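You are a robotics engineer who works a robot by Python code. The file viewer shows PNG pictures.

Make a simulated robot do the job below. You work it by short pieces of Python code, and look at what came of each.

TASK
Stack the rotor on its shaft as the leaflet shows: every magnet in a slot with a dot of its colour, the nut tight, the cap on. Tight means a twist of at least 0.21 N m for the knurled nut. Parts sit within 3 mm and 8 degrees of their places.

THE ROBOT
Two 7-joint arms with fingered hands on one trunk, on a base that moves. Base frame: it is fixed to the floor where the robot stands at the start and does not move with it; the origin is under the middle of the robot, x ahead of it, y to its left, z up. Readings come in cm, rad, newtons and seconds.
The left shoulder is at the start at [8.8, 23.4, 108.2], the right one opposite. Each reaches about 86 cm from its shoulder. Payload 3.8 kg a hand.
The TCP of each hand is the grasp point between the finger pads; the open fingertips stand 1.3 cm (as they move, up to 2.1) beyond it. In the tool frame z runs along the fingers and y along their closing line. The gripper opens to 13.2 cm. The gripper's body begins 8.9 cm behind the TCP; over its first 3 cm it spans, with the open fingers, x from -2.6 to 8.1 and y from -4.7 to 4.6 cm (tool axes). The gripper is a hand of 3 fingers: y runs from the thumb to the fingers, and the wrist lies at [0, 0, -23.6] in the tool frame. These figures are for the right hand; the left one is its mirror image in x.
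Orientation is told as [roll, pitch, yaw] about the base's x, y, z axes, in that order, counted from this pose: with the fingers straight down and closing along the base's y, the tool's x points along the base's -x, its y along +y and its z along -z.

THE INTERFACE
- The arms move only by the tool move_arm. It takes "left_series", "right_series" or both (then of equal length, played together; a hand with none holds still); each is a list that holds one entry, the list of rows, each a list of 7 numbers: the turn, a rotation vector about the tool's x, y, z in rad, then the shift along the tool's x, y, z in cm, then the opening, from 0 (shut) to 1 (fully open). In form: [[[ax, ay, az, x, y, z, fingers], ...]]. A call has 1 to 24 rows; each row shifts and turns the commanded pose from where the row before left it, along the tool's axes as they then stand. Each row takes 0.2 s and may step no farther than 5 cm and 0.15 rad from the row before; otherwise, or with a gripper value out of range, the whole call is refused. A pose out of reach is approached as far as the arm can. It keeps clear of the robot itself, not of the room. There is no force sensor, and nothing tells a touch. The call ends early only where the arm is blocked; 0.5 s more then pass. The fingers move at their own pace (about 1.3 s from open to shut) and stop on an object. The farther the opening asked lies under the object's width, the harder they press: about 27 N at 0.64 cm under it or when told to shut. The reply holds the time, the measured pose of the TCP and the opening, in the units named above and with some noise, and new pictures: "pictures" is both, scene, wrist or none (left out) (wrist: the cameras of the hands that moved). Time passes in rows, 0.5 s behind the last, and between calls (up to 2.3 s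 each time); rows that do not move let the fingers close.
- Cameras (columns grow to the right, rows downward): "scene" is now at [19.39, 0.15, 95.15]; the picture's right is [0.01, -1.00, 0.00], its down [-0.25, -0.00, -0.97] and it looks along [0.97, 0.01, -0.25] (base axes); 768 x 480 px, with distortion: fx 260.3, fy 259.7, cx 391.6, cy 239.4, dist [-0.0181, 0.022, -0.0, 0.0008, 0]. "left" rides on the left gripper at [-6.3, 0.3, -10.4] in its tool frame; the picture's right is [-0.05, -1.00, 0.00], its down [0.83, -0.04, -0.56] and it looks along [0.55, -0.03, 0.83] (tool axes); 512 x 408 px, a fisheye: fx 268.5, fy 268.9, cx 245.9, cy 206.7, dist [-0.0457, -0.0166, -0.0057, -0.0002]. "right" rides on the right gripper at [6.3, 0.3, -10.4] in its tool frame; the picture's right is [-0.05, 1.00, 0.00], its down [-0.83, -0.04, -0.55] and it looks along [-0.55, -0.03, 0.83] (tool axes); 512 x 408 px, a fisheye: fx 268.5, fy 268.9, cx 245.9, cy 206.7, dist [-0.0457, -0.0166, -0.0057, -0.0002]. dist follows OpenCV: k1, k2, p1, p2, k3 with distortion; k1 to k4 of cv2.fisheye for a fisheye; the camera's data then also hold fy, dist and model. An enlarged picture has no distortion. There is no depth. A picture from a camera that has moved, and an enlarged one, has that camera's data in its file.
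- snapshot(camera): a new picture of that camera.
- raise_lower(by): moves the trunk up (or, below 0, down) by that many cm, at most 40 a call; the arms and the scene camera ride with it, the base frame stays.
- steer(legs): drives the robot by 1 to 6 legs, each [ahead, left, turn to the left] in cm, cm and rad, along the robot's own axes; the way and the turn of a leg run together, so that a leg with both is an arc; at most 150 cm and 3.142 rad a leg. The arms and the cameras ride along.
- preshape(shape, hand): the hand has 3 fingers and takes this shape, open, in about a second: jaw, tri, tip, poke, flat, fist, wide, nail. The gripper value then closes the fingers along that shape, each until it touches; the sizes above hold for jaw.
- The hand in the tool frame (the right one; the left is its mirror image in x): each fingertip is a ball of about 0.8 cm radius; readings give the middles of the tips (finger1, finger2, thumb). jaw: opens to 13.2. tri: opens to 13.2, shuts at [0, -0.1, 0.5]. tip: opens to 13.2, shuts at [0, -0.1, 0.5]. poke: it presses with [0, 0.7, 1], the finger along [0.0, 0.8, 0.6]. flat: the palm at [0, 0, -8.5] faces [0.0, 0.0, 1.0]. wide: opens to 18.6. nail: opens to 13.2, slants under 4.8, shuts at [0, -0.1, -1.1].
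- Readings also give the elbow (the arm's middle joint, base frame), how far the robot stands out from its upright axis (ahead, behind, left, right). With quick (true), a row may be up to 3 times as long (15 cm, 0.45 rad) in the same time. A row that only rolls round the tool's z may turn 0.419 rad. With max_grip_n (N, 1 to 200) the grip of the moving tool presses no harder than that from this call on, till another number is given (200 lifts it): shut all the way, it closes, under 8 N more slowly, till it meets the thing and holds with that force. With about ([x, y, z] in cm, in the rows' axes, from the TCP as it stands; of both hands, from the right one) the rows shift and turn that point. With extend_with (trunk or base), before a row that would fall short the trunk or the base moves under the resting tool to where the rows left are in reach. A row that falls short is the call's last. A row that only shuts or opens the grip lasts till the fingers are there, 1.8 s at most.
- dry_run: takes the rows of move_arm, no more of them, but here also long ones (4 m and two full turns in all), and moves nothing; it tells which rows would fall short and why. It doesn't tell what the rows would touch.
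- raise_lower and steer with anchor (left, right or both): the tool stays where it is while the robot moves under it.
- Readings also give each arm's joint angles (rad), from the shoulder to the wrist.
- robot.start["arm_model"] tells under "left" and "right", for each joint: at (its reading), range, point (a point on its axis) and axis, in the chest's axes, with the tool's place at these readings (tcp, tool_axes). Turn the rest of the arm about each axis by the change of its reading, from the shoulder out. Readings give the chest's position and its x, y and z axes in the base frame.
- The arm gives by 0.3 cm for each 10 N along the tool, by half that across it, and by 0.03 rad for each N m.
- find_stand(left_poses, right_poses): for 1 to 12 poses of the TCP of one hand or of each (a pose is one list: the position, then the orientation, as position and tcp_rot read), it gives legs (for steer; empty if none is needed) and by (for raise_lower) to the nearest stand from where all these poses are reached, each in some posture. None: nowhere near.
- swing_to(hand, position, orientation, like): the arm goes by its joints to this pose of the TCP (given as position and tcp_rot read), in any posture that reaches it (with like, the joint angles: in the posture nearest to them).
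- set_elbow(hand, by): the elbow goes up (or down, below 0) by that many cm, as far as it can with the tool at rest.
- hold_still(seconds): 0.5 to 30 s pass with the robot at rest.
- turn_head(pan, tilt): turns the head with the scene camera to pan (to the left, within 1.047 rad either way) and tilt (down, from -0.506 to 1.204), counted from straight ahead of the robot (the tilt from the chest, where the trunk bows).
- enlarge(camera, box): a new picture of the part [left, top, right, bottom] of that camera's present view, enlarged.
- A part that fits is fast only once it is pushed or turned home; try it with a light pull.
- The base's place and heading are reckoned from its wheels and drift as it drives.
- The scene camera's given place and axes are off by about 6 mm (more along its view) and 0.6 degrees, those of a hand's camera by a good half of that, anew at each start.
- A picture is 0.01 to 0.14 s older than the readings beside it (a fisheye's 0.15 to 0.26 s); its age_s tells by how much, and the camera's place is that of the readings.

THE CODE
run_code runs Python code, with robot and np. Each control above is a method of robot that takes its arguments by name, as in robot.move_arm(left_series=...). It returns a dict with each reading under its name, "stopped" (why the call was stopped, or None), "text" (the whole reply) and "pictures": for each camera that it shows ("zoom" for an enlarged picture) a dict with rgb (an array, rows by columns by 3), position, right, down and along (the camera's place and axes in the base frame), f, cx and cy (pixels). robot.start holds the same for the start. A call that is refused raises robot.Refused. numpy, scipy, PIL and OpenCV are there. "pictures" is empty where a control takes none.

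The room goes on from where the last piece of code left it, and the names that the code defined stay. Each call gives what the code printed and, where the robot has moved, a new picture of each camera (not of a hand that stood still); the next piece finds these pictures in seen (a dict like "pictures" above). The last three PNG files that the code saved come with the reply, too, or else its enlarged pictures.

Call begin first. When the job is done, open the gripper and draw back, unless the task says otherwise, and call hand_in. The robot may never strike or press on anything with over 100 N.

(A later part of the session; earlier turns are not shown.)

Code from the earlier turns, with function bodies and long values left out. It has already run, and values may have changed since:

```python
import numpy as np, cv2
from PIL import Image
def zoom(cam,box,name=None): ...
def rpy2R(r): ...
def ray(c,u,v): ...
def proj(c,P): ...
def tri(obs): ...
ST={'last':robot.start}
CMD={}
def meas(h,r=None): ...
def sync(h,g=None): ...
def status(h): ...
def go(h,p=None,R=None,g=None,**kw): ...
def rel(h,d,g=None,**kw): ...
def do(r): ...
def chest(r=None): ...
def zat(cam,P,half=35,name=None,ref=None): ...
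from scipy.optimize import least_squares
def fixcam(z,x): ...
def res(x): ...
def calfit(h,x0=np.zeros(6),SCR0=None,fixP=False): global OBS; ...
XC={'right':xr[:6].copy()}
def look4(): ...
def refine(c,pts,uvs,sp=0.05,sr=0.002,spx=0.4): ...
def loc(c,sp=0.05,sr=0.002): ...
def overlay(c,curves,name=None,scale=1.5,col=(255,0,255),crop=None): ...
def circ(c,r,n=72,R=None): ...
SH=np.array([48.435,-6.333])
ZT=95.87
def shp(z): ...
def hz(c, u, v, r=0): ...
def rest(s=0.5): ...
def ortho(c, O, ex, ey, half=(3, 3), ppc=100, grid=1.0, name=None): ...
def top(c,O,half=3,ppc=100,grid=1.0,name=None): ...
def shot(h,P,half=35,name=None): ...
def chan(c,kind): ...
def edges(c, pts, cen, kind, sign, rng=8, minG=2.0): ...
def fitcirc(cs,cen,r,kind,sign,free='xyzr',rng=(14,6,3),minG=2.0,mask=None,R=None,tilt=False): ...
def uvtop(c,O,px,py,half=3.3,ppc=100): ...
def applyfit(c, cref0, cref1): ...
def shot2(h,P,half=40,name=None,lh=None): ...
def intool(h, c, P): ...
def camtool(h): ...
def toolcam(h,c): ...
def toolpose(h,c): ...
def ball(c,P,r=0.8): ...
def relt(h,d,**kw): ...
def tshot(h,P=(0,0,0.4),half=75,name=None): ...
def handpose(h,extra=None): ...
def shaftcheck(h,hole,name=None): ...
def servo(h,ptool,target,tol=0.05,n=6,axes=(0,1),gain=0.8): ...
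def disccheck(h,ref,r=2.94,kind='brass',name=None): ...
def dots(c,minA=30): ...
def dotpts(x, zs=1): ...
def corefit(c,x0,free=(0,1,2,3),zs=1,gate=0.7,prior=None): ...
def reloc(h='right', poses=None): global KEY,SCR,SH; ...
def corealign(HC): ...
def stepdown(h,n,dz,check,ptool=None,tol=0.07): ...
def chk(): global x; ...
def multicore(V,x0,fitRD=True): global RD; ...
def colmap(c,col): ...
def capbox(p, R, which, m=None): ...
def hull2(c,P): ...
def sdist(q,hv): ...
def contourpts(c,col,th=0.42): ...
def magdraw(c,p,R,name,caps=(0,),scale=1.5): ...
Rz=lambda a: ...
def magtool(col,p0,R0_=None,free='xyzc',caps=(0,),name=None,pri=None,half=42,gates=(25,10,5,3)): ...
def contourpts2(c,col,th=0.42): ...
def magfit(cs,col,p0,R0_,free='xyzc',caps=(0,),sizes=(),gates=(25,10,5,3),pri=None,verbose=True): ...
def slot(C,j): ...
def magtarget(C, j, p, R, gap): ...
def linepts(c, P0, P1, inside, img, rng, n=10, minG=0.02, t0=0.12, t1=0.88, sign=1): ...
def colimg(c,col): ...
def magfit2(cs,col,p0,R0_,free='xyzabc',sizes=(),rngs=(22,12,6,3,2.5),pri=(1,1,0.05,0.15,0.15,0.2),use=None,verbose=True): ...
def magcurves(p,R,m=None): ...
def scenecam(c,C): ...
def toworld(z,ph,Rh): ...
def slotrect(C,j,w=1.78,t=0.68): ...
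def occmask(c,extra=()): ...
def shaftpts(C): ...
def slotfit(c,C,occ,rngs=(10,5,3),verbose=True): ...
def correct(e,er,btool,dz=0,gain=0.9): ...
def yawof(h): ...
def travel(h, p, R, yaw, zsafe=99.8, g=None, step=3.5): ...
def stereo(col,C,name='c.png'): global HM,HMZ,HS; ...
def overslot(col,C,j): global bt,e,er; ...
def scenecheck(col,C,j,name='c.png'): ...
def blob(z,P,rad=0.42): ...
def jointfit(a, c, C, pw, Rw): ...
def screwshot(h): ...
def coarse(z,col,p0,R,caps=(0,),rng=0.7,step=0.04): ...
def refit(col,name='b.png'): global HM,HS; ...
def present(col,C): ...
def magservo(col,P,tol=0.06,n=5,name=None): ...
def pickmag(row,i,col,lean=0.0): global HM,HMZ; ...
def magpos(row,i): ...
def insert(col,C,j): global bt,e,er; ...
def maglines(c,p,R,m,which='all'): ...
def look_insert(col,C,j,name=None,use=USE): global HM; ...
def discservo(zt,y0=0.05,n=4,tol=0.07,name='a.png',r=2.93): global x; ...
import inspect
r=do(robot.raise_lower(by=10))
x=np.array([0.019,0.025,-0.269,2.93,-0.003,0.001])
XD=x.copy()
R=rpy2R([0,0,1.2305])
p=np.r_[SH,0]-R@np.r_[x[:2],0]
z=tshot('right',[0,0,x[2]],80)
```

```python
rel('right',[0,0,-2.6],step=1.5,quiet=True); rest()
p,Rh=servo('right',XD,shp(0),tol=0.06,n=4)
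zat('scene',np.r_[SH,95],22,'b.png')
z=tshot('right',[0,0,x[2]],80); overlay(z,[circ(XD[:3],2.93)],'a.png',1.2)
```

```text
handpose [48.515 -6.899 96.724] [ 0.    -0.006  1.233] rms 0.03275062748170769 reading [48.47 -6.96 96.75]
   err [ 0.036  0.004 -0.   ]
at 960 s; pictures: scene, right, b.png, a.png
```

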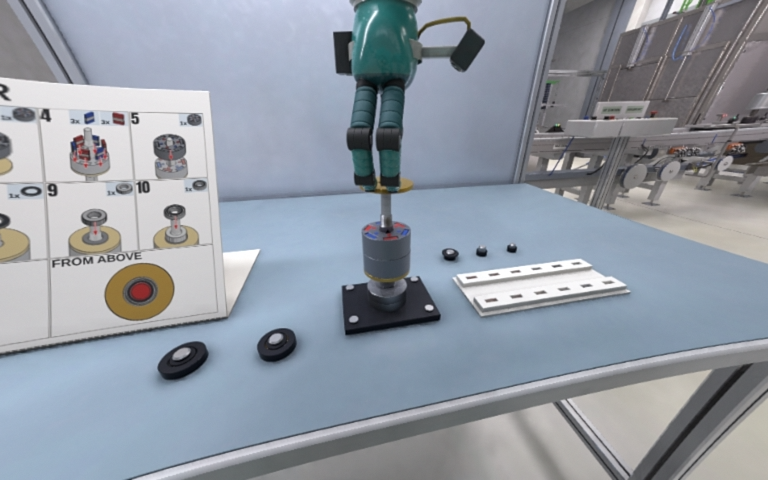

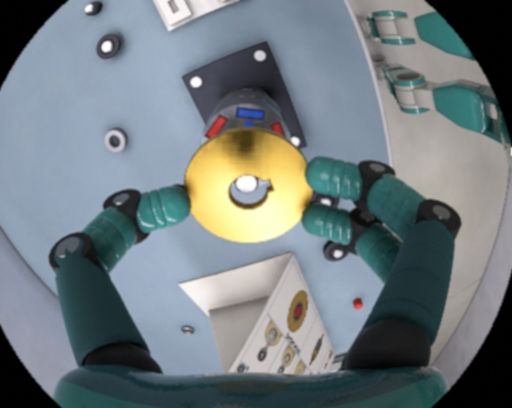

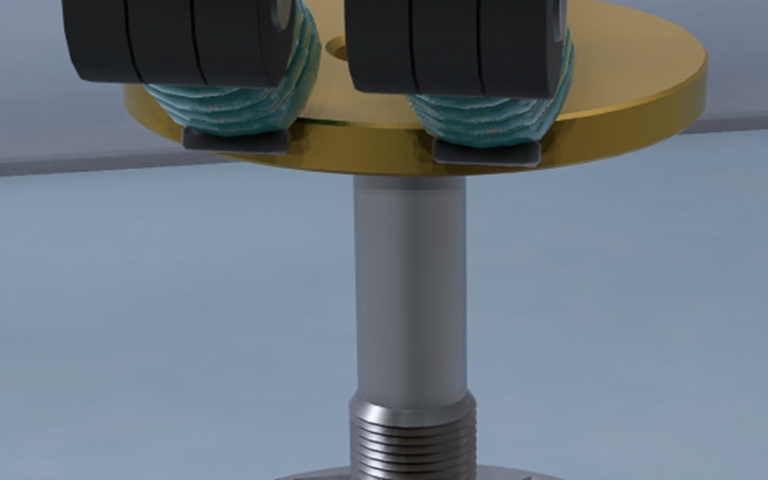

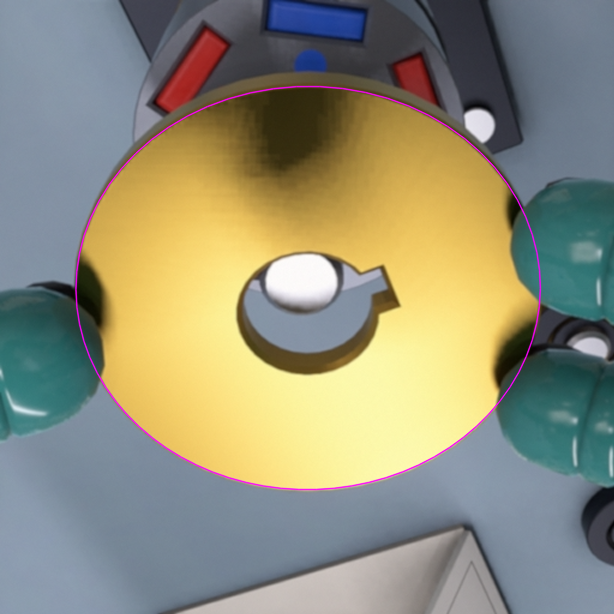

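```python
rel('right',[0,0,-1.1],step=0.5,quiet=True); rest()
p,Rh,a2=handpose('right')
z=tshot('right',[0,0,x[2]],45)
ortho(z,XD[:3],[0,-1,0],[-1,0,0],half=(1.6,1.6),ppc=250,grid=0.5,name='a.png')
print('top in tool',Rh.T@(np.r_[SH,ZT]-p))
zat('scene',np.r_[SH,94],22,'b.png')
```

```text
handpose [48.526 -6.941 95.659] [ 0.001 -0.007  1.233] rms 0.05719379679207051 reading [48.43 -6.88 95.74]
top in tool [-0.033  0.017 -0.211]
at 961 s; pictures: scene, right, a.png, b.png
```

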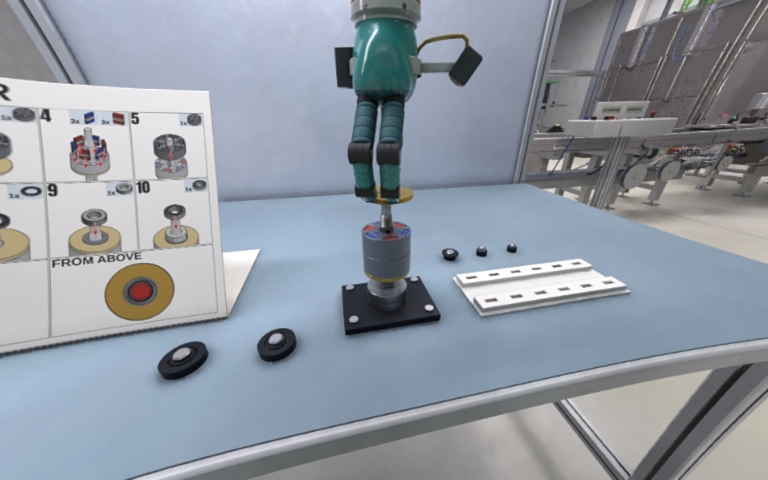

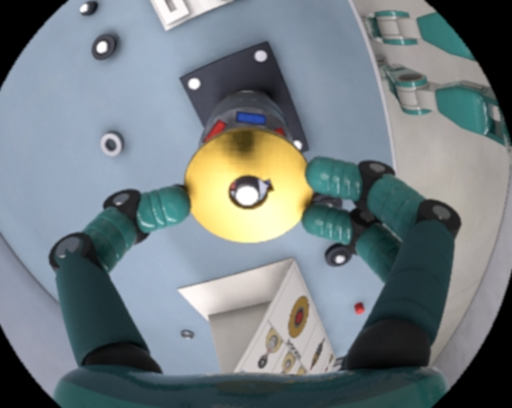

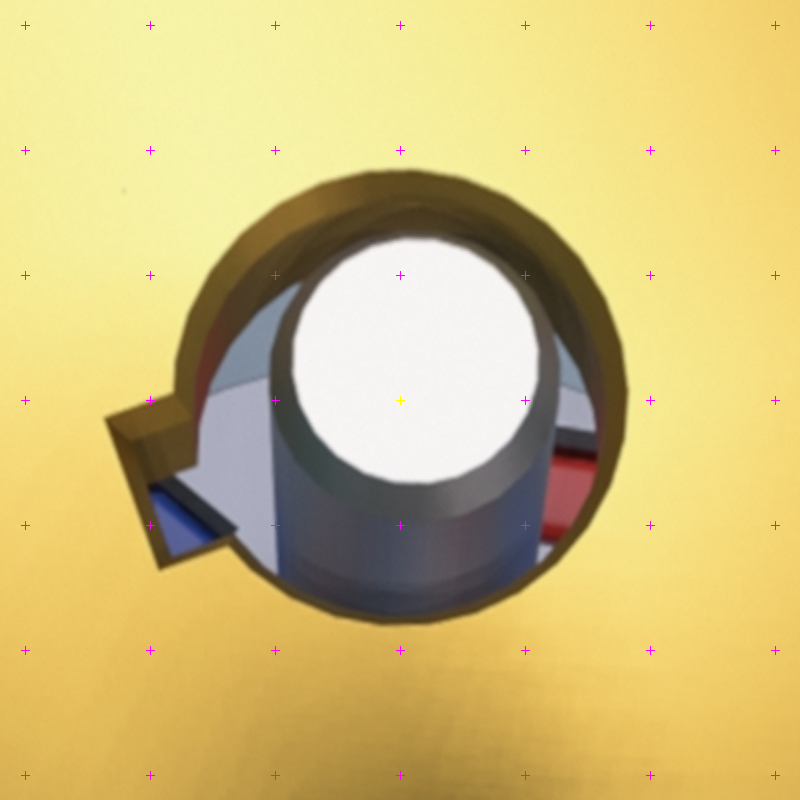

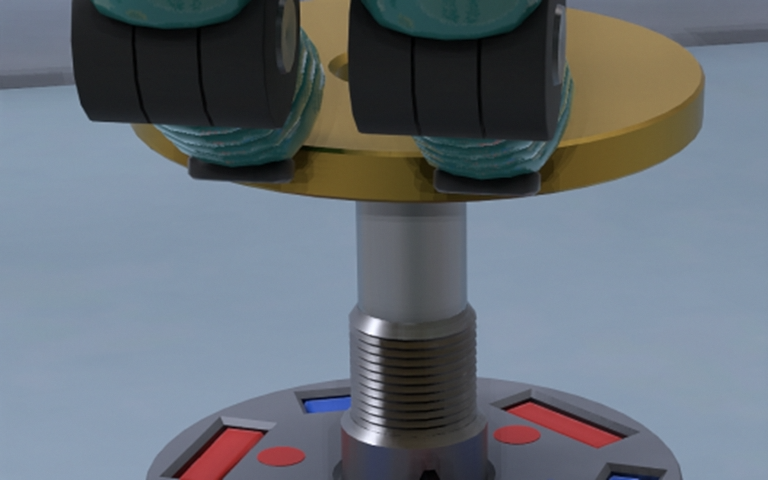

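```python
TG=np.array([48.575,-6.88,0])
servo('right',XD,TG,tol=0.04,n=3)
def chk():
    z=tshot('right',[0,0,XD[2]],80); y=fitcirc([z],XD[:3],2.93,'brass',1,free='xyz',rng=(8,4,3),tilt=True)
    return abs(y[2]-XD[2])<0.1 and np.abs(y[4:]).max()<0.04
for dz in [1.2,1.0]:
    rel('right',[0,0,-dz],step=0.5,quiet=True); rest(); print(chk())
    p,Rh=servo('right',XD,TG,tol=0.05,n=3)
z=tshot('right',[0,0,x[2]],80); overlay(z,[circ(XD[:3],2.93)],'a.png',1.2)
zat('scene',np.r_[SH,93],22,'b.png')
```

```text
handpose [48.526 -6.94  95.658] [ 0.001 -0.007  1.233] rms 0.05689763426086336 reading [48.43 -6.88 95.74]
   err [ 0.079  0.072 -0.   ]
handpose [48.621 -6.931 95.642] [ 0.    -0.005  1.233] rms 0.059158952259462064 reading [48.42 -6.84 95.67]
   err [-0.016  0.062 -0.   ]
handpose [48.648 -6.822 95.677] [-0.    -0.005  1.233] rms 0.05098617878294085 reading [48.59 -6.79 95.56]
   err [-0.043 -0.047 -0.   ]
circle [ 0.036  0.016 -0.269  2.93  -0.009 -0.014] n [100] med 0.26
True
handpose [48.592 -6.841 94.427] [ 0.001 -0.006  1.233] rms 0.03245623335995217 reading [48.43 -6.73 94.56]
   err [ 0.014 -0.028 -0.   ]
circle [ 0.035  0.015 -0.269  2.93  -0.011 -0.015] n [99] med 0.25
True
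handpose [48.674 -6.87  93.395] [-0.001 -0.006  1.233] rms 0.12286890321801498 reading [48.66 -6.78 93.41]
   err [-0.069  0.001 -0.   ]
handpose [48.599 -6.829 93.401] [ 0.001 -0.004  1.233] rms 0.058671904823194614 reading [48.46 -6.89 93.4 ]
   err [ 0.006 -0.04  -0.   ]
at 967 s; pictures: scene, right, a.png, b.png
```

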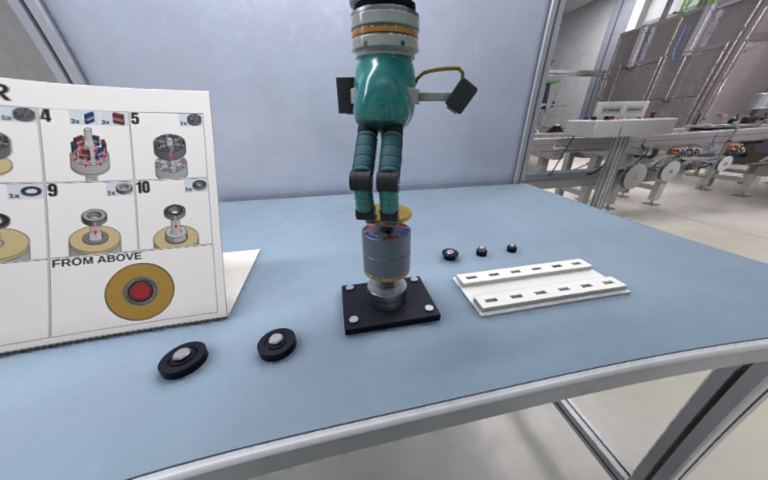

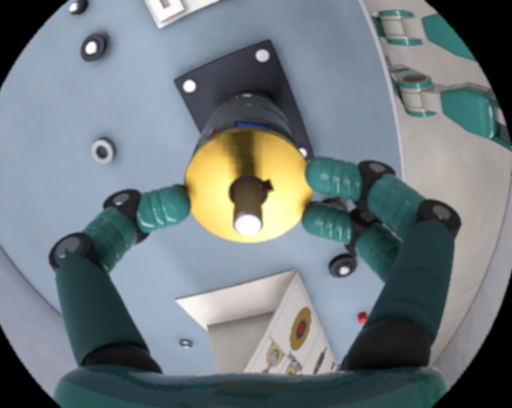

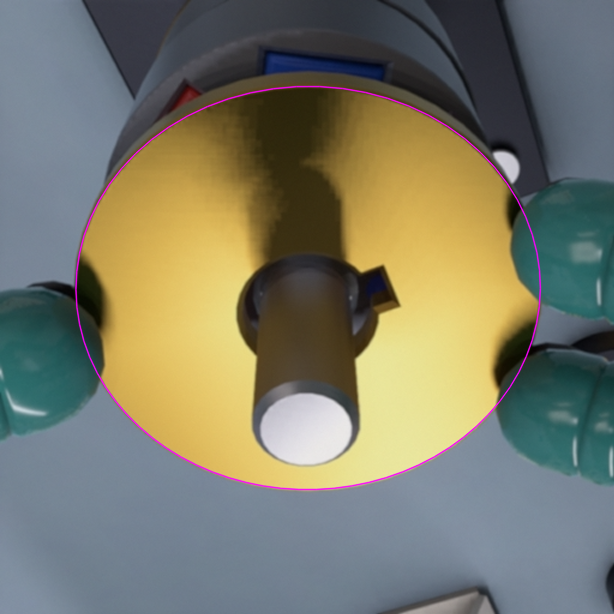

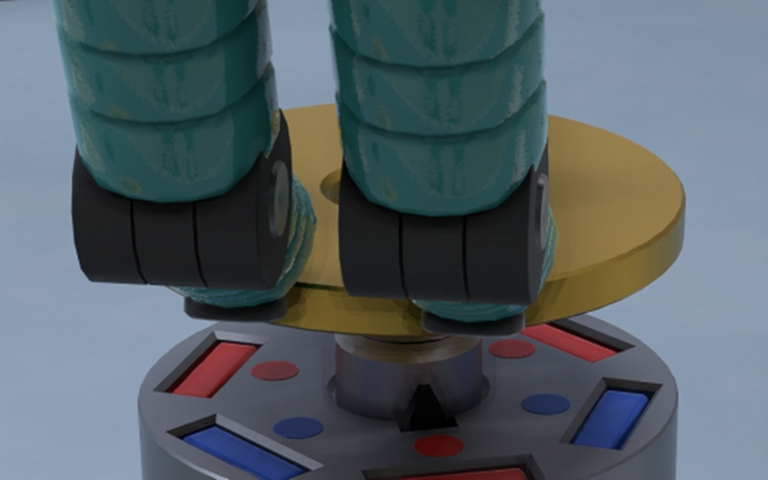

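```python
for dz in [0.7,0.45,0.35]:
    rel('right',[0,0,-dz],step=0.25,quiet=True); rest(); ok=chk(); print(ok)
    if not ok: break
    p,Rh=servo('right',XD,TG,tol=0.06,n=2)
z=tshot('right',[0,0,x[2]],80); overlay(z,[circ(XD[:3],2.93)],'a.png',1.2)
zat('scene',np.r_[SH,92],22,'b.png')
```

```text
circle [ 0.031  0.131 -0.26   2.93   0.021 -0.018] n [94] med 0.28
True
handpose [48.636 -6.851 92.71 ] [-0.    -0.004  1.232] rms 0.09259934568761873 reading [48.52 -6.84 92.7 ]
   err [-0.03  -0.018 -0.   ]
circle [ 0.031  0.046 -0.286  2.93   0.008 -0.018] n [87] med 0.24
True
handpose [48.639 -6.873 92.229] [ 0.001 -0.006  1.232] rms 0.06729157041127555 reading [48.53 -6.81 92.2 ]
   err [-0.033  0.004 -0.   ]
circle [ 0.038  0.046 -0.3    2.93   0.01  -0.015] n [88] med 0.25
True
handpose [48.638 -6.768 91.843] [-0.    -0.005  1.232] rms 0.06921612617785182 reading [48.63 -6.69 91.7 ]
   err [-0.032 -0.101 -0.   ]
handpose [48.569 -6.863 91.947] [ 0.001 -0.007  1.232] rms 0.04443930314541053 reading [48.43 -6.8  91.9 ]
   err [ 0.036 -0.006 -0.   ]
at 972 s; pictures: scene, right, a.png, b.png
```

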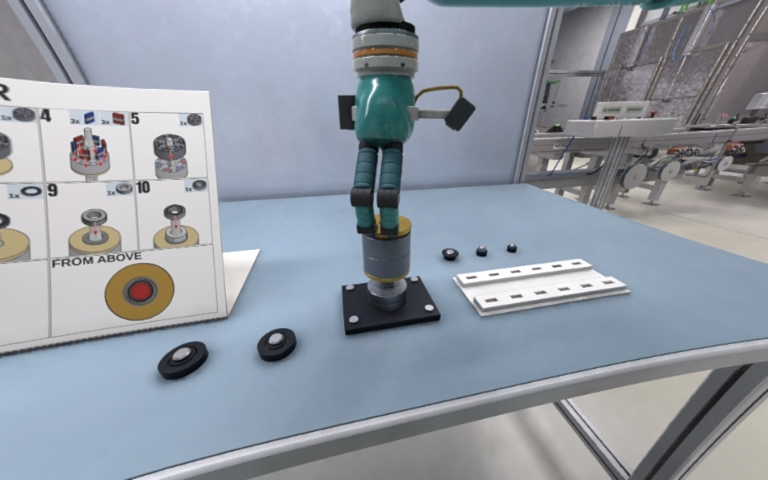

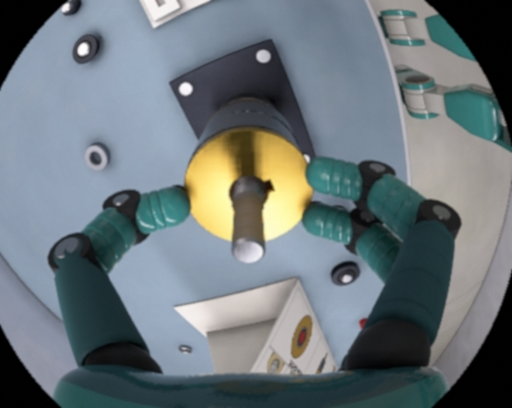

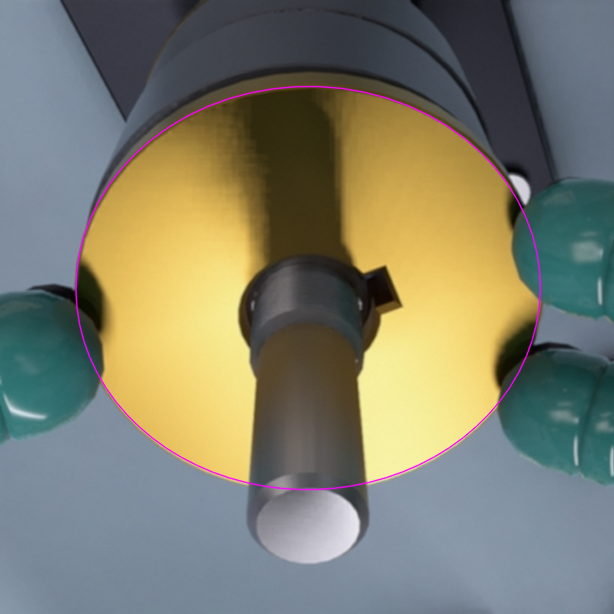

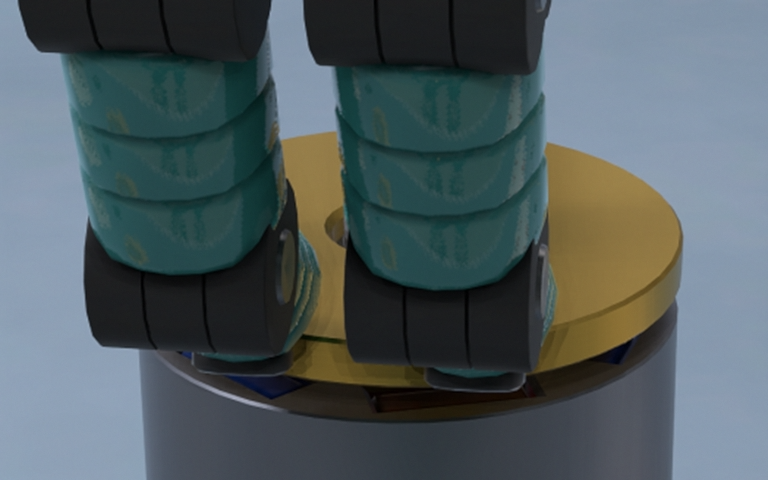

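```python
for dz in [0.2,0.2]:
    rel('right',[0,0,-dz],step=0.2,quiet=True); rest(); ok=chk(); print(ok)
    p,Rh,a2=handpose('right')
    if not ok: break
z=tshot('right',[0,0,x[2]],80); overlay(z,[circ(XD[:3],2.93)],'a.png',1.2)
zat('scene',np.r_[SH,92],22,'b.png')
```

```text
circle [ 0.033  0.04  -0.292  2.93   0.007 -0.017] n [89] med 0.26
True
handpose [48.591 -6.838 91.774] [ 0.001 -0.003  1.233] rms 0.05117487236583594 reading [48.53 -6.82 91.61]
circle [ 0.033 -0.    -0.239  2.93  -0.021 -0.008] n [88] med 0.25
True
handpose [48.569 -6.923 91.581] [-0.001 -0.004  1.232] rms 0.03397494659463667 reading [48.49 -6.82 91.59]
at 974 s; pictures: scene, right, a.png, b.png
```

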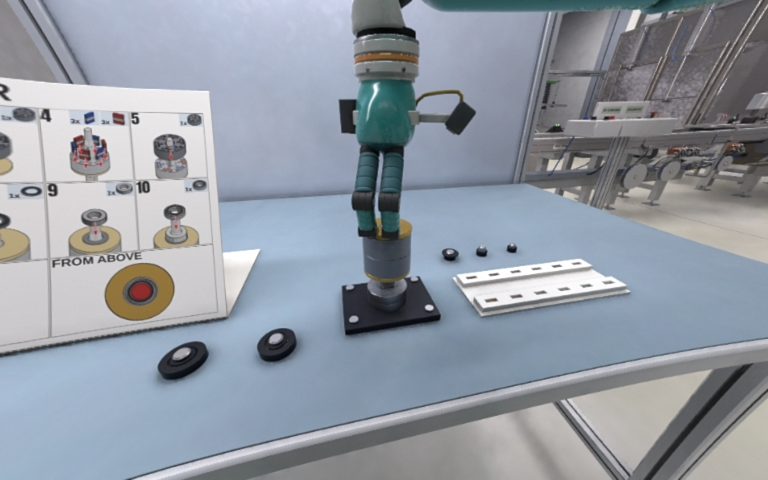

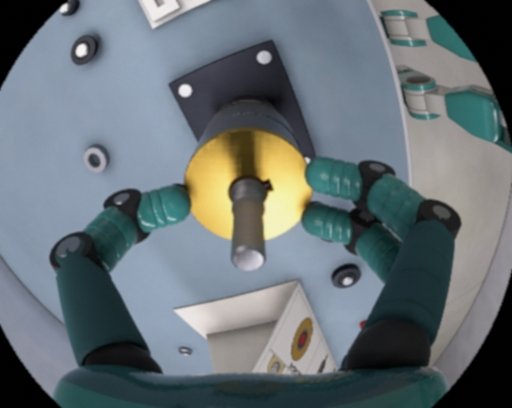

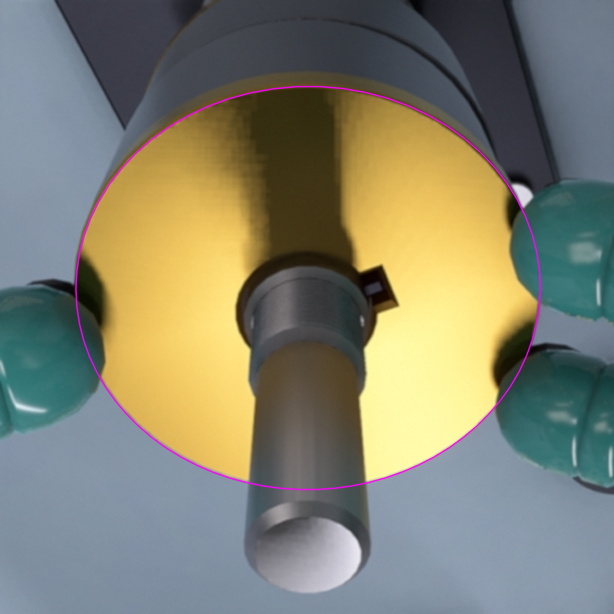

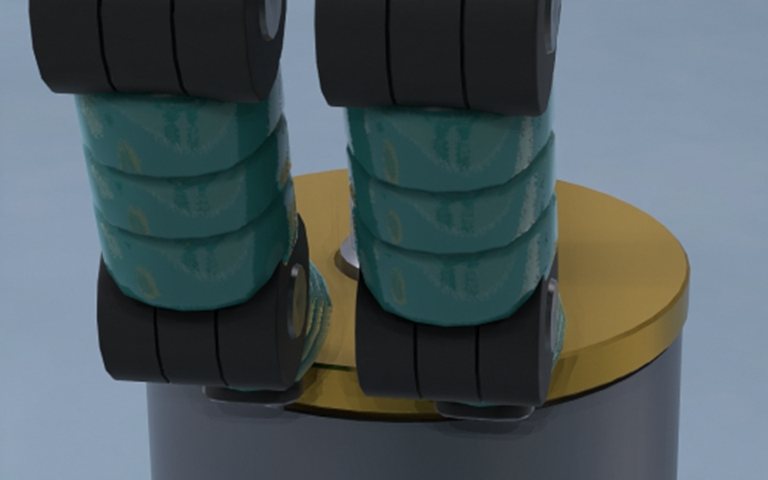

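```python
go('right',g=0.55); rest()
rel('right',[0,0,8.5],step=2.5); rest()
c=shot2('scene',np.r_[SH,92],25,'b.png')
z=shot2('right',np.r_[SH,91.8],55,'a.png')
D2=fitcirc([z,c],[48.57,-6.88,91.8],2.93,'brass',1,free='xyz',rng=(10,5,3),tilt=True)
```

```text
right t 975.4 pos [48.48 -6.84 91.58] rpy [ 0.    -0.008  1.232] w 7.3 err [-0.041  0.029  0.38 ] rerr [ 0.008 -0.003  0.001] stopped None
right t 977.1 pos [48.41 -6.98 99.96] rpy [ 0.    -0.008  1.232] w 7.3 err [-0.111 -0.111  0.26 ] rerr [ 0.008 -0.003  0.001] stopped None
scene fit [ 0.04  -0.16  -0.085 -0.004  0.001 -0.002] 0.26308534232381553
right fit [-0.032  0.005 -0.043  0.    -0.001 -0.001] 0.10538285875325898
circle [48.504 -6.917 91.778  2.93  -0.008 -0.016] n [120, 101] med 0.28
at 978 s; pictures: scene, right, b.png, a.png
```

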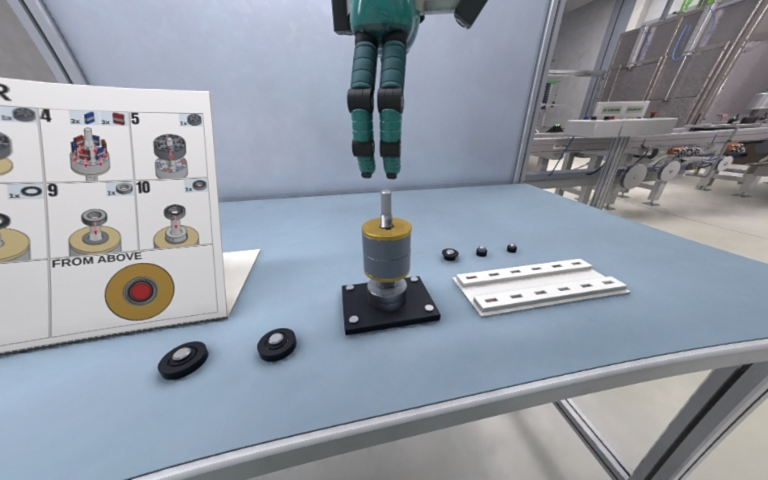

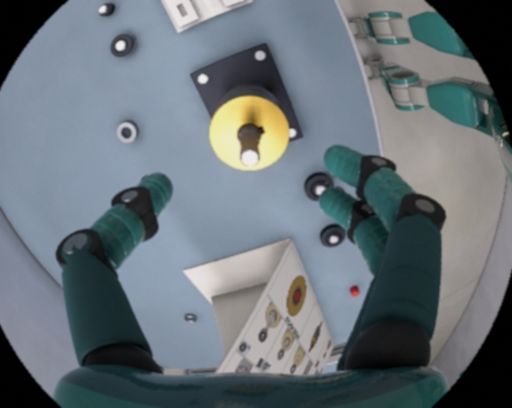

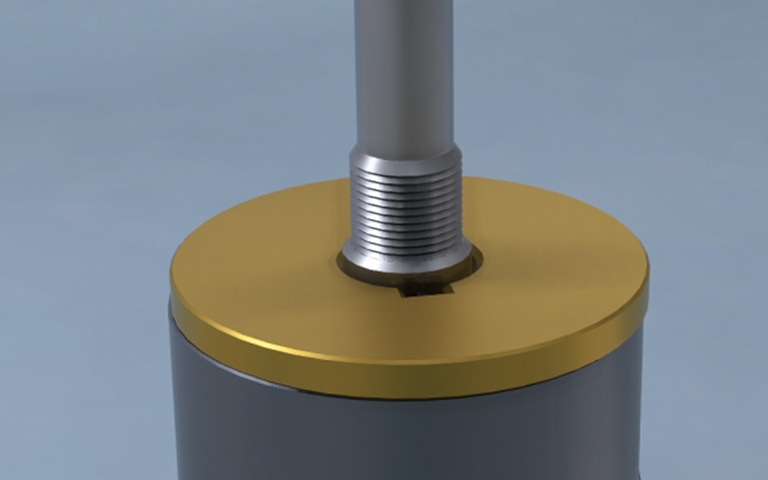

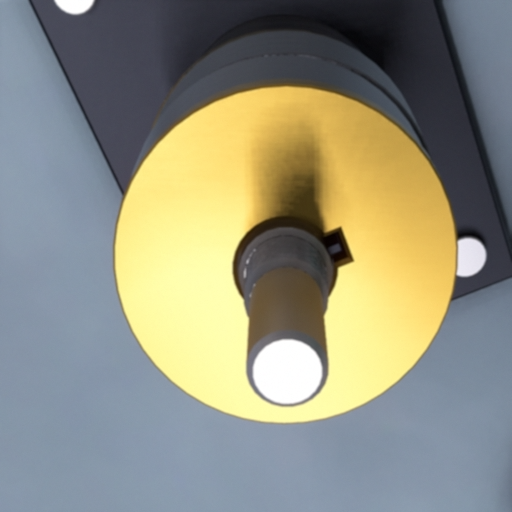

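```python
r=do(robot.turn_head(pan=0.7,tilt=0.25))
c=r['pictures']['scene']
Image.fromarray(c['rgb']).save('a.png')
print(proj(c,[[57,15,93],[57,50,93],[41.2,32.2,81]]))
```

```text
[[518.792 265.487]
 [354.267 231.624]
 [358.413 342.461]]
at 979 s; pictures: scene, a.png
```

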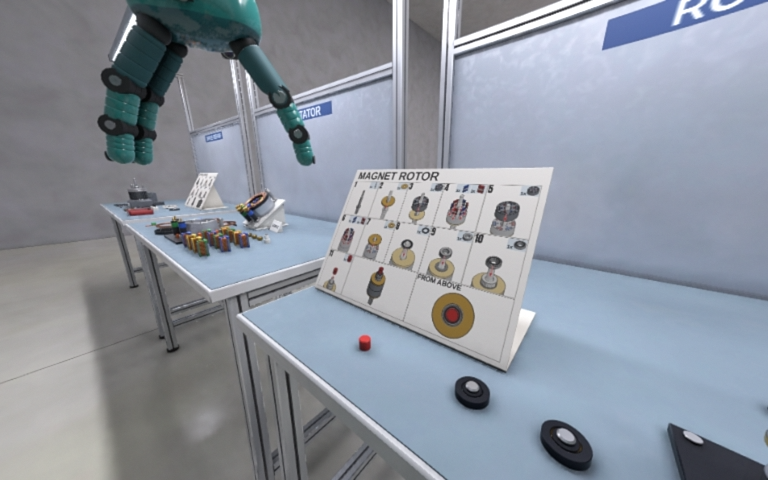

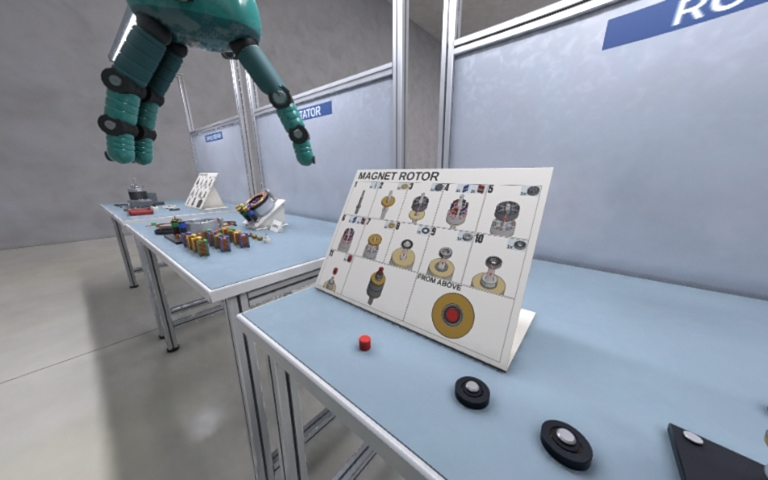

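```python
zoom('scene',[385,215,530,305],'a.png')
zoom('scene',[310,245,420,315],'b.png')
zcap=zoom('scene',[340,328,388,358],'c.png')
```

```text
at 979 s; pictures: a.png, b.png, c.png
```

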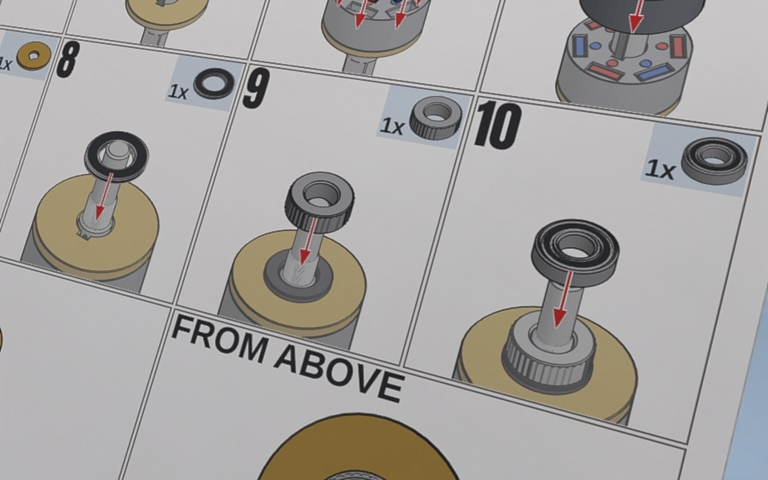

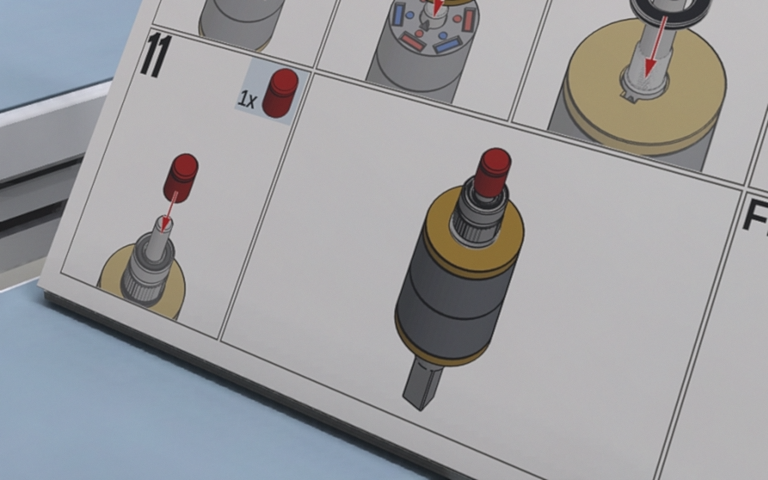

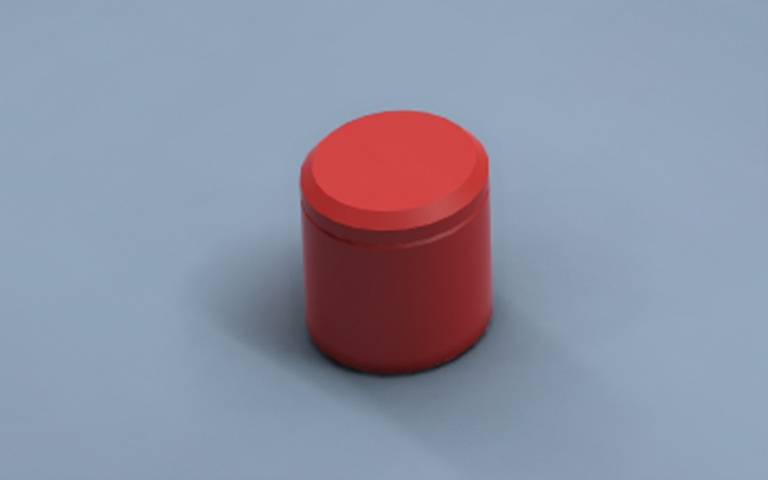

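```python
do(robot.turn_head(pan=-0.2,tilt=0.45))
travel('right',[58.3,-20.2,0],rpy2R([0,0,1.2]),1.2,zsafe=99.8)
do(robot.preshape(shape='jaw',hand='right')); CMD['right']['g']=1
go('right',[58.3,-20.2,87],g=0.45,step=3); rest()
zc=shot('scene',[58.3,-20.2,81],12,'b.png') if False else fixcam(zat('scene',[58.3,-20.2,81],14,'b.png'),XC['scene'])
zw1=shot('right',[58.3,-20.2,81.2],40,'a.png')
```

```text
right t 984.8 pos [ 58.23 -20.4   87.24] rpy [-0.001 -0.006  1.199] w 6.59 err [-0.07 -0.2   0.24] rerr [ 0.005 -0.003 -0.001] stopped None
at 985 s; pictures: scene, right, b.png, a.png
```

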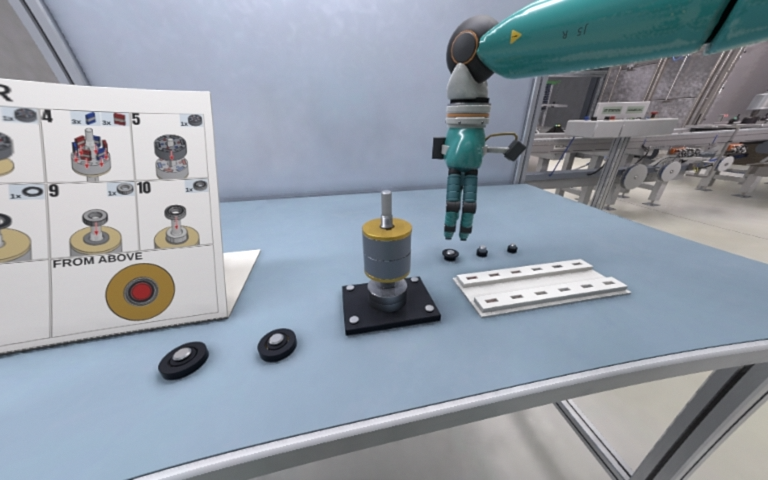

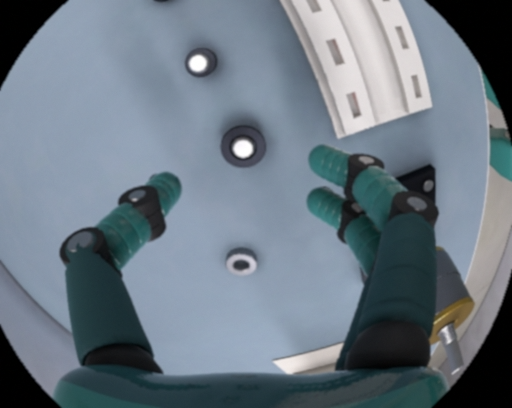

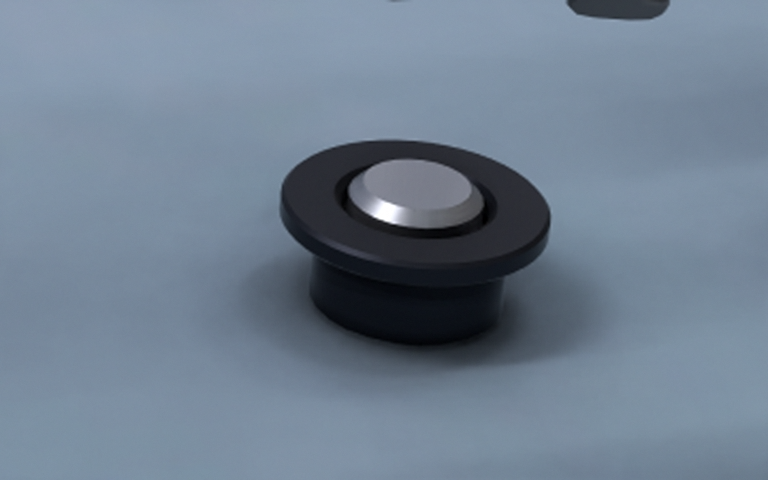

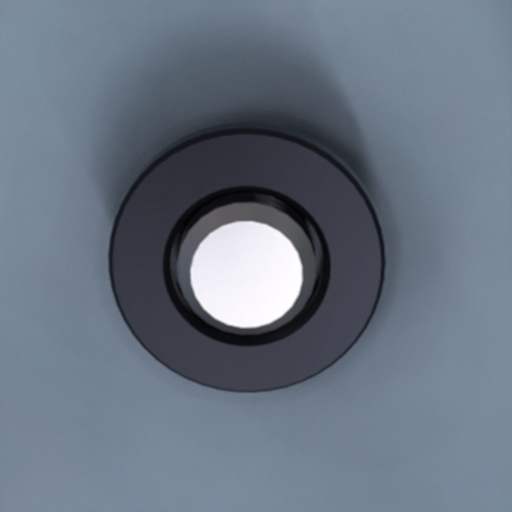

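```python
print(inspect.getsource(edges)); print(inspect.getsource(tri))
P=tri([zw1,zc],[[246.5,274],[417,182]]) if True else None
print('peg top',P)
```

```text
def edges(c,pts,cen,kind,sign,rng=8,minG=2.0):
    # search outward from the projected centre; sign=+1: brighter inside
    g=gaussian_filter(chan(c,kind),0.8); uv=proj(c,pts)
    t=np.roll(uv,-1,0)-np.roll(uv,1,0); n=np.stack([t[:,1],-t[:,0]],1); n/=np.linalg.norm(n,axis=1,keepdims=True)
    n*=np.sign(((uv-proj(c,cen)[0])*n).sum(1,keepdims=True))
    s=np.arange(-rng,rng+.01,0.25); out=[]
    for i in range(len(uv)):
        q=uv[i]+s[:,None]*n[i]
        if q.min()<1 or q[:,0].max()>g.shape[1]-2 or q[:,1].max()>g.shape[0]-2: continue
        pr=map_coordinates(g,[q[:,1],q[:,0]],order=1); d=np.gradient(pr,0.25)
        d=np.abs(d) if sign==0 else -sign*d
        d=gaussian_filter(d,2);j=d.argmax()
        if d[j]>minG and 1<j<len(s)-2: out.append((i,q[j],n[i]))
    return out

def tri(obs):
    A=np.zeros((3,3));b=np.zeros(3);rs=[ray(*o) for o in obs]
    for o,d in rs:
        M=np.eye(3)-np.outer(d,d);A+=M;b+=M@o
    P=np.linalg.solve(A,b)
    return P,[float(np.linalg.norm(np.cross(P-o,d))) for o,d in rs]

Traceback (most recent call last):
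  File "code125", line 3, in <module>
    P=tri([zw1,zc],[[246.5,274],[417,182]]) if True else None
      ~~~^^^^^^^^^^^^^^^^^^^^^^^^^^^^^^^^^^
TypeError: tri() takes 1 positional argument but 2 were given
at 985 s; pictures: none, as the robot has not moved
```

```python
P,e=tri([(zw1,[246.5,274]),(zc,[417,182])]) if len(inspect.signature(ray).parameters)==2 else tri([(zw1,246.5,274),(zc,417,182)])
print('peg top',P,e)
def ellfit(obs,x0):
    # obs: list of (cam, [uv..]) points on one level circle
    def res(x):
        C=circ(x[:3],x[3],720); o=[]
        for c,U in obs:
            uv=proj(c,C)
            for q in U: o.append(np.min(np.linalg.norm(uv-np.array(q),axis=1)))
        return np.array(o)
    s=least_squares(res,x0,diff_step=None,x_scale=0.1); print(s.x,s.fun.round(1)); return s.x
W=ellfit([(zw1,[[112,262],[382,262],[247,134],[247,390]]),(zc,[[282,195],[549,217],[395,140],[440,268]])],np.r_[P[:2],P[2]-0.25,1.4])
overlay(zc,[circ(W[:3],W[3]),circ(W[:3]-[0,0,0.25],W[3]),circ([W[0],W[1],80],1.0),circ(W[:3],0.8)],'b.png',1.3)
overlay(zw1,[circ(W[:3],W[3]),circ(W[:3],0.8)],'a.png',1.5)
```

```text
peg top [ 58.638 -20.302  81.648] [0.07966386767135004, 0.07966386767135836]
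[ 58.641 -20.288  81.388   1.472] [2.2 0.9 4.  6.8 5.5 4.5 5.8 1.1]
at 985 s; pictures: b.png, a.png
```

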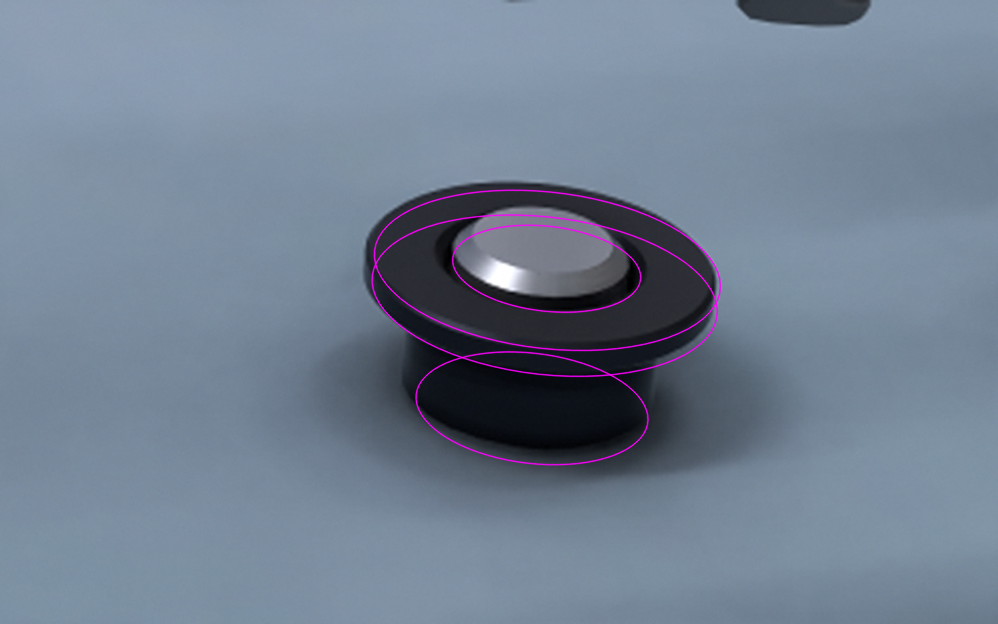

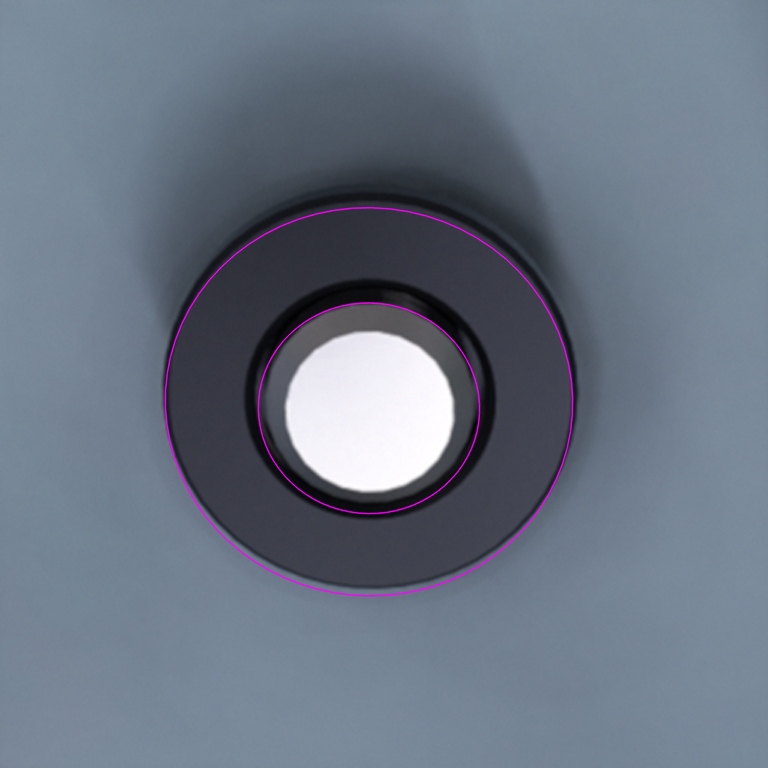

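```python
def avgpos(h='right',n=4):
    P=[]
    for i in range(n): rest(); P.append(meas(h)[0])
    return np.mean(P,0)
def ringfit(x0,r,half=50,name='a.png',rng=(20,8,3),free='xyz',sign=-1,kind='gray',tilt=False,mask=None):
    z=tshot('right',x0[:3],half); y=fitcirc([z],x0[:3],r,kind,sign,free=free,rng=rng,tilt=tilt,mask=mask)
    if name: overlay(z,[circ(y[:3],y[3])],name,1.4)
    return y,z
go('right',[58.64,-20.27,83.3],g=0.32,step=2); pa=avgpos(); print(pa, ST['last']['right_fingertips'])
Rm=meas('right')[1]; w0=Rm.T@(np.array([58.64,-20.27,81.2])-pa); print(w0)
xw,z=ringfit(w0,1.5,free='xyr')
zat('scene',[58.6,-20.2,81.8],18,'b.png');
```

```text
right t 986.2 pos [ 58.53 -20.36  83.64] rpy [-0.001 -0.005  1.201] w 4.41 err [-0.11 -0.09  0.34] rerr [ 0.004 -0.003  0.001] stopped None
[ 58.528 -20.375  83.648] [[1.18, 2.93, 0.44], [-1.26, 2.9, 0.57], [-0.01, -2.99, 0.44]]
[-0.126 -0.06   2.448]
circle [-0.053  0.069  2.448  1.506] n [120] med 0.13
at 988 s; pictures: scene, right, a.png, b.png
```

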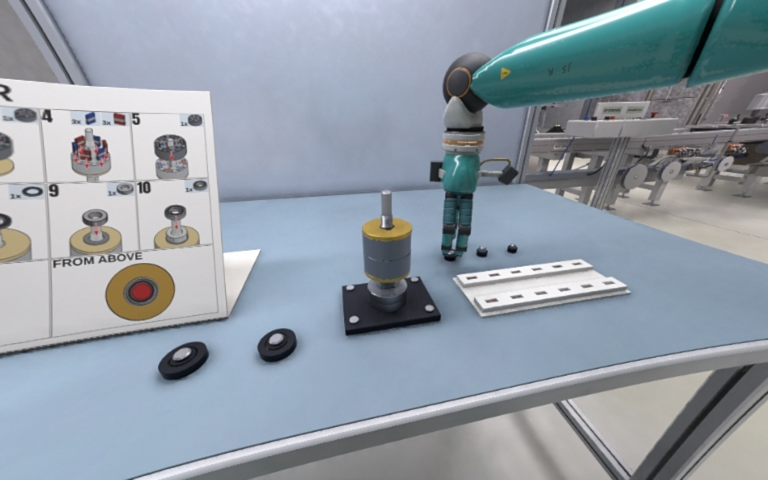

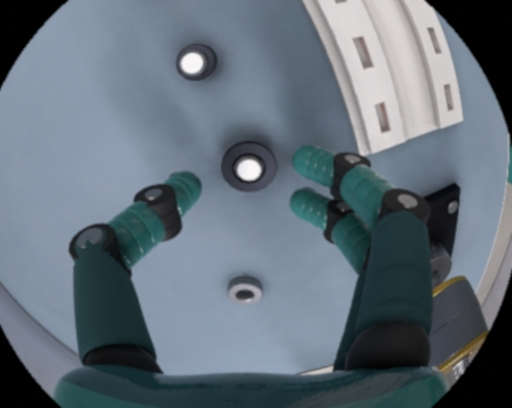

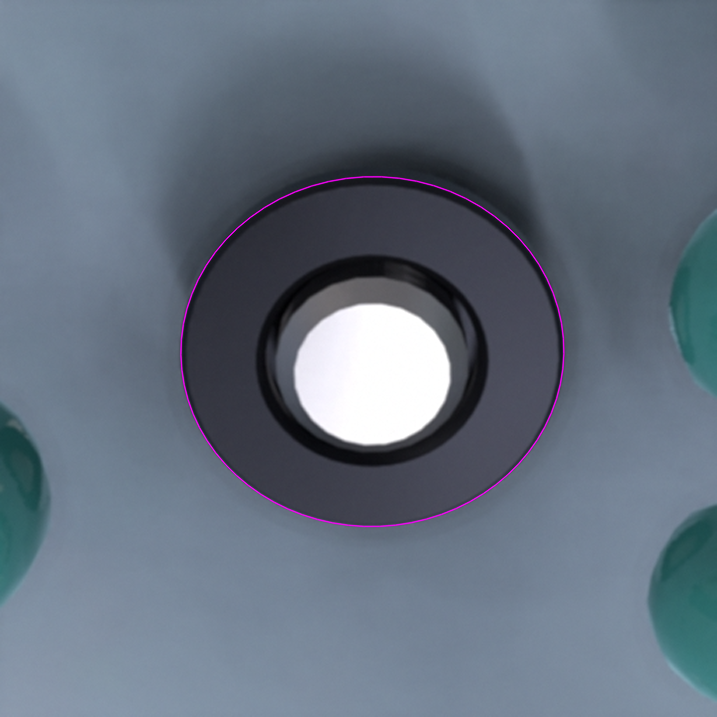

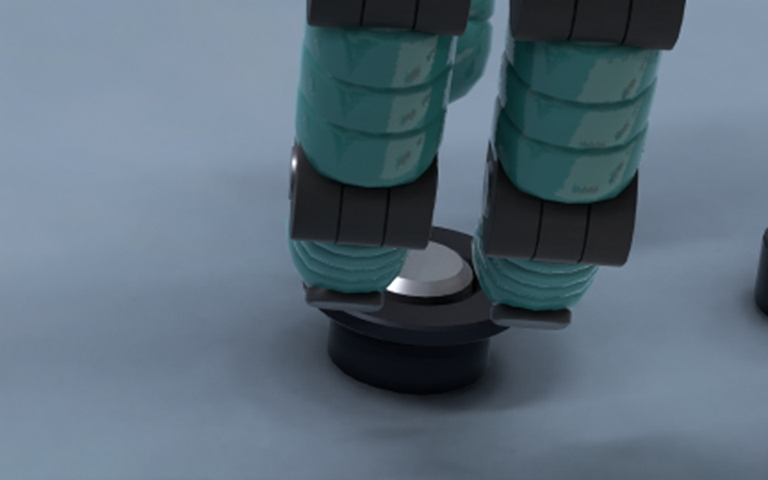

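```python
def ringservo(x0,r,tgt,tol=0.07,n=4,**kw):
    y=np.array(x0,float)
    for i in range(n):
        y,z=ringfit(y,r,**kw); e=y[:3]-np.array(tgt)
        if np.abs(e).max()<tol or i==n-1: break
        relt('right',e*(0.85 if np.abs(e).max()<0.5 else 1),quiet=True,step=1); rest(); y[:3]-=e
    return y,z
relt('right',[-0.05,-0.05,1.5],step=0.75,quiet=True); rest()
xw,z=ringservo([0,0.12,0.95],1.506,[0,0.12,0.45])
print(avgpos())
zat('scene',[58.6,-20.2,81.3],18,'b.png');
```

```text
circle [-0.017  0.139  0.917  1.506] n [120] med 0.24
circle [0.066 0.098 0.522 1.506] n [120] med 0.24
circle [0.01  0.123 0.391 1.506] n [118] med 0.24
[ 58.655 -20.338  81.722]
at 994 s; pictures: scene, right, a.png, b.png
```

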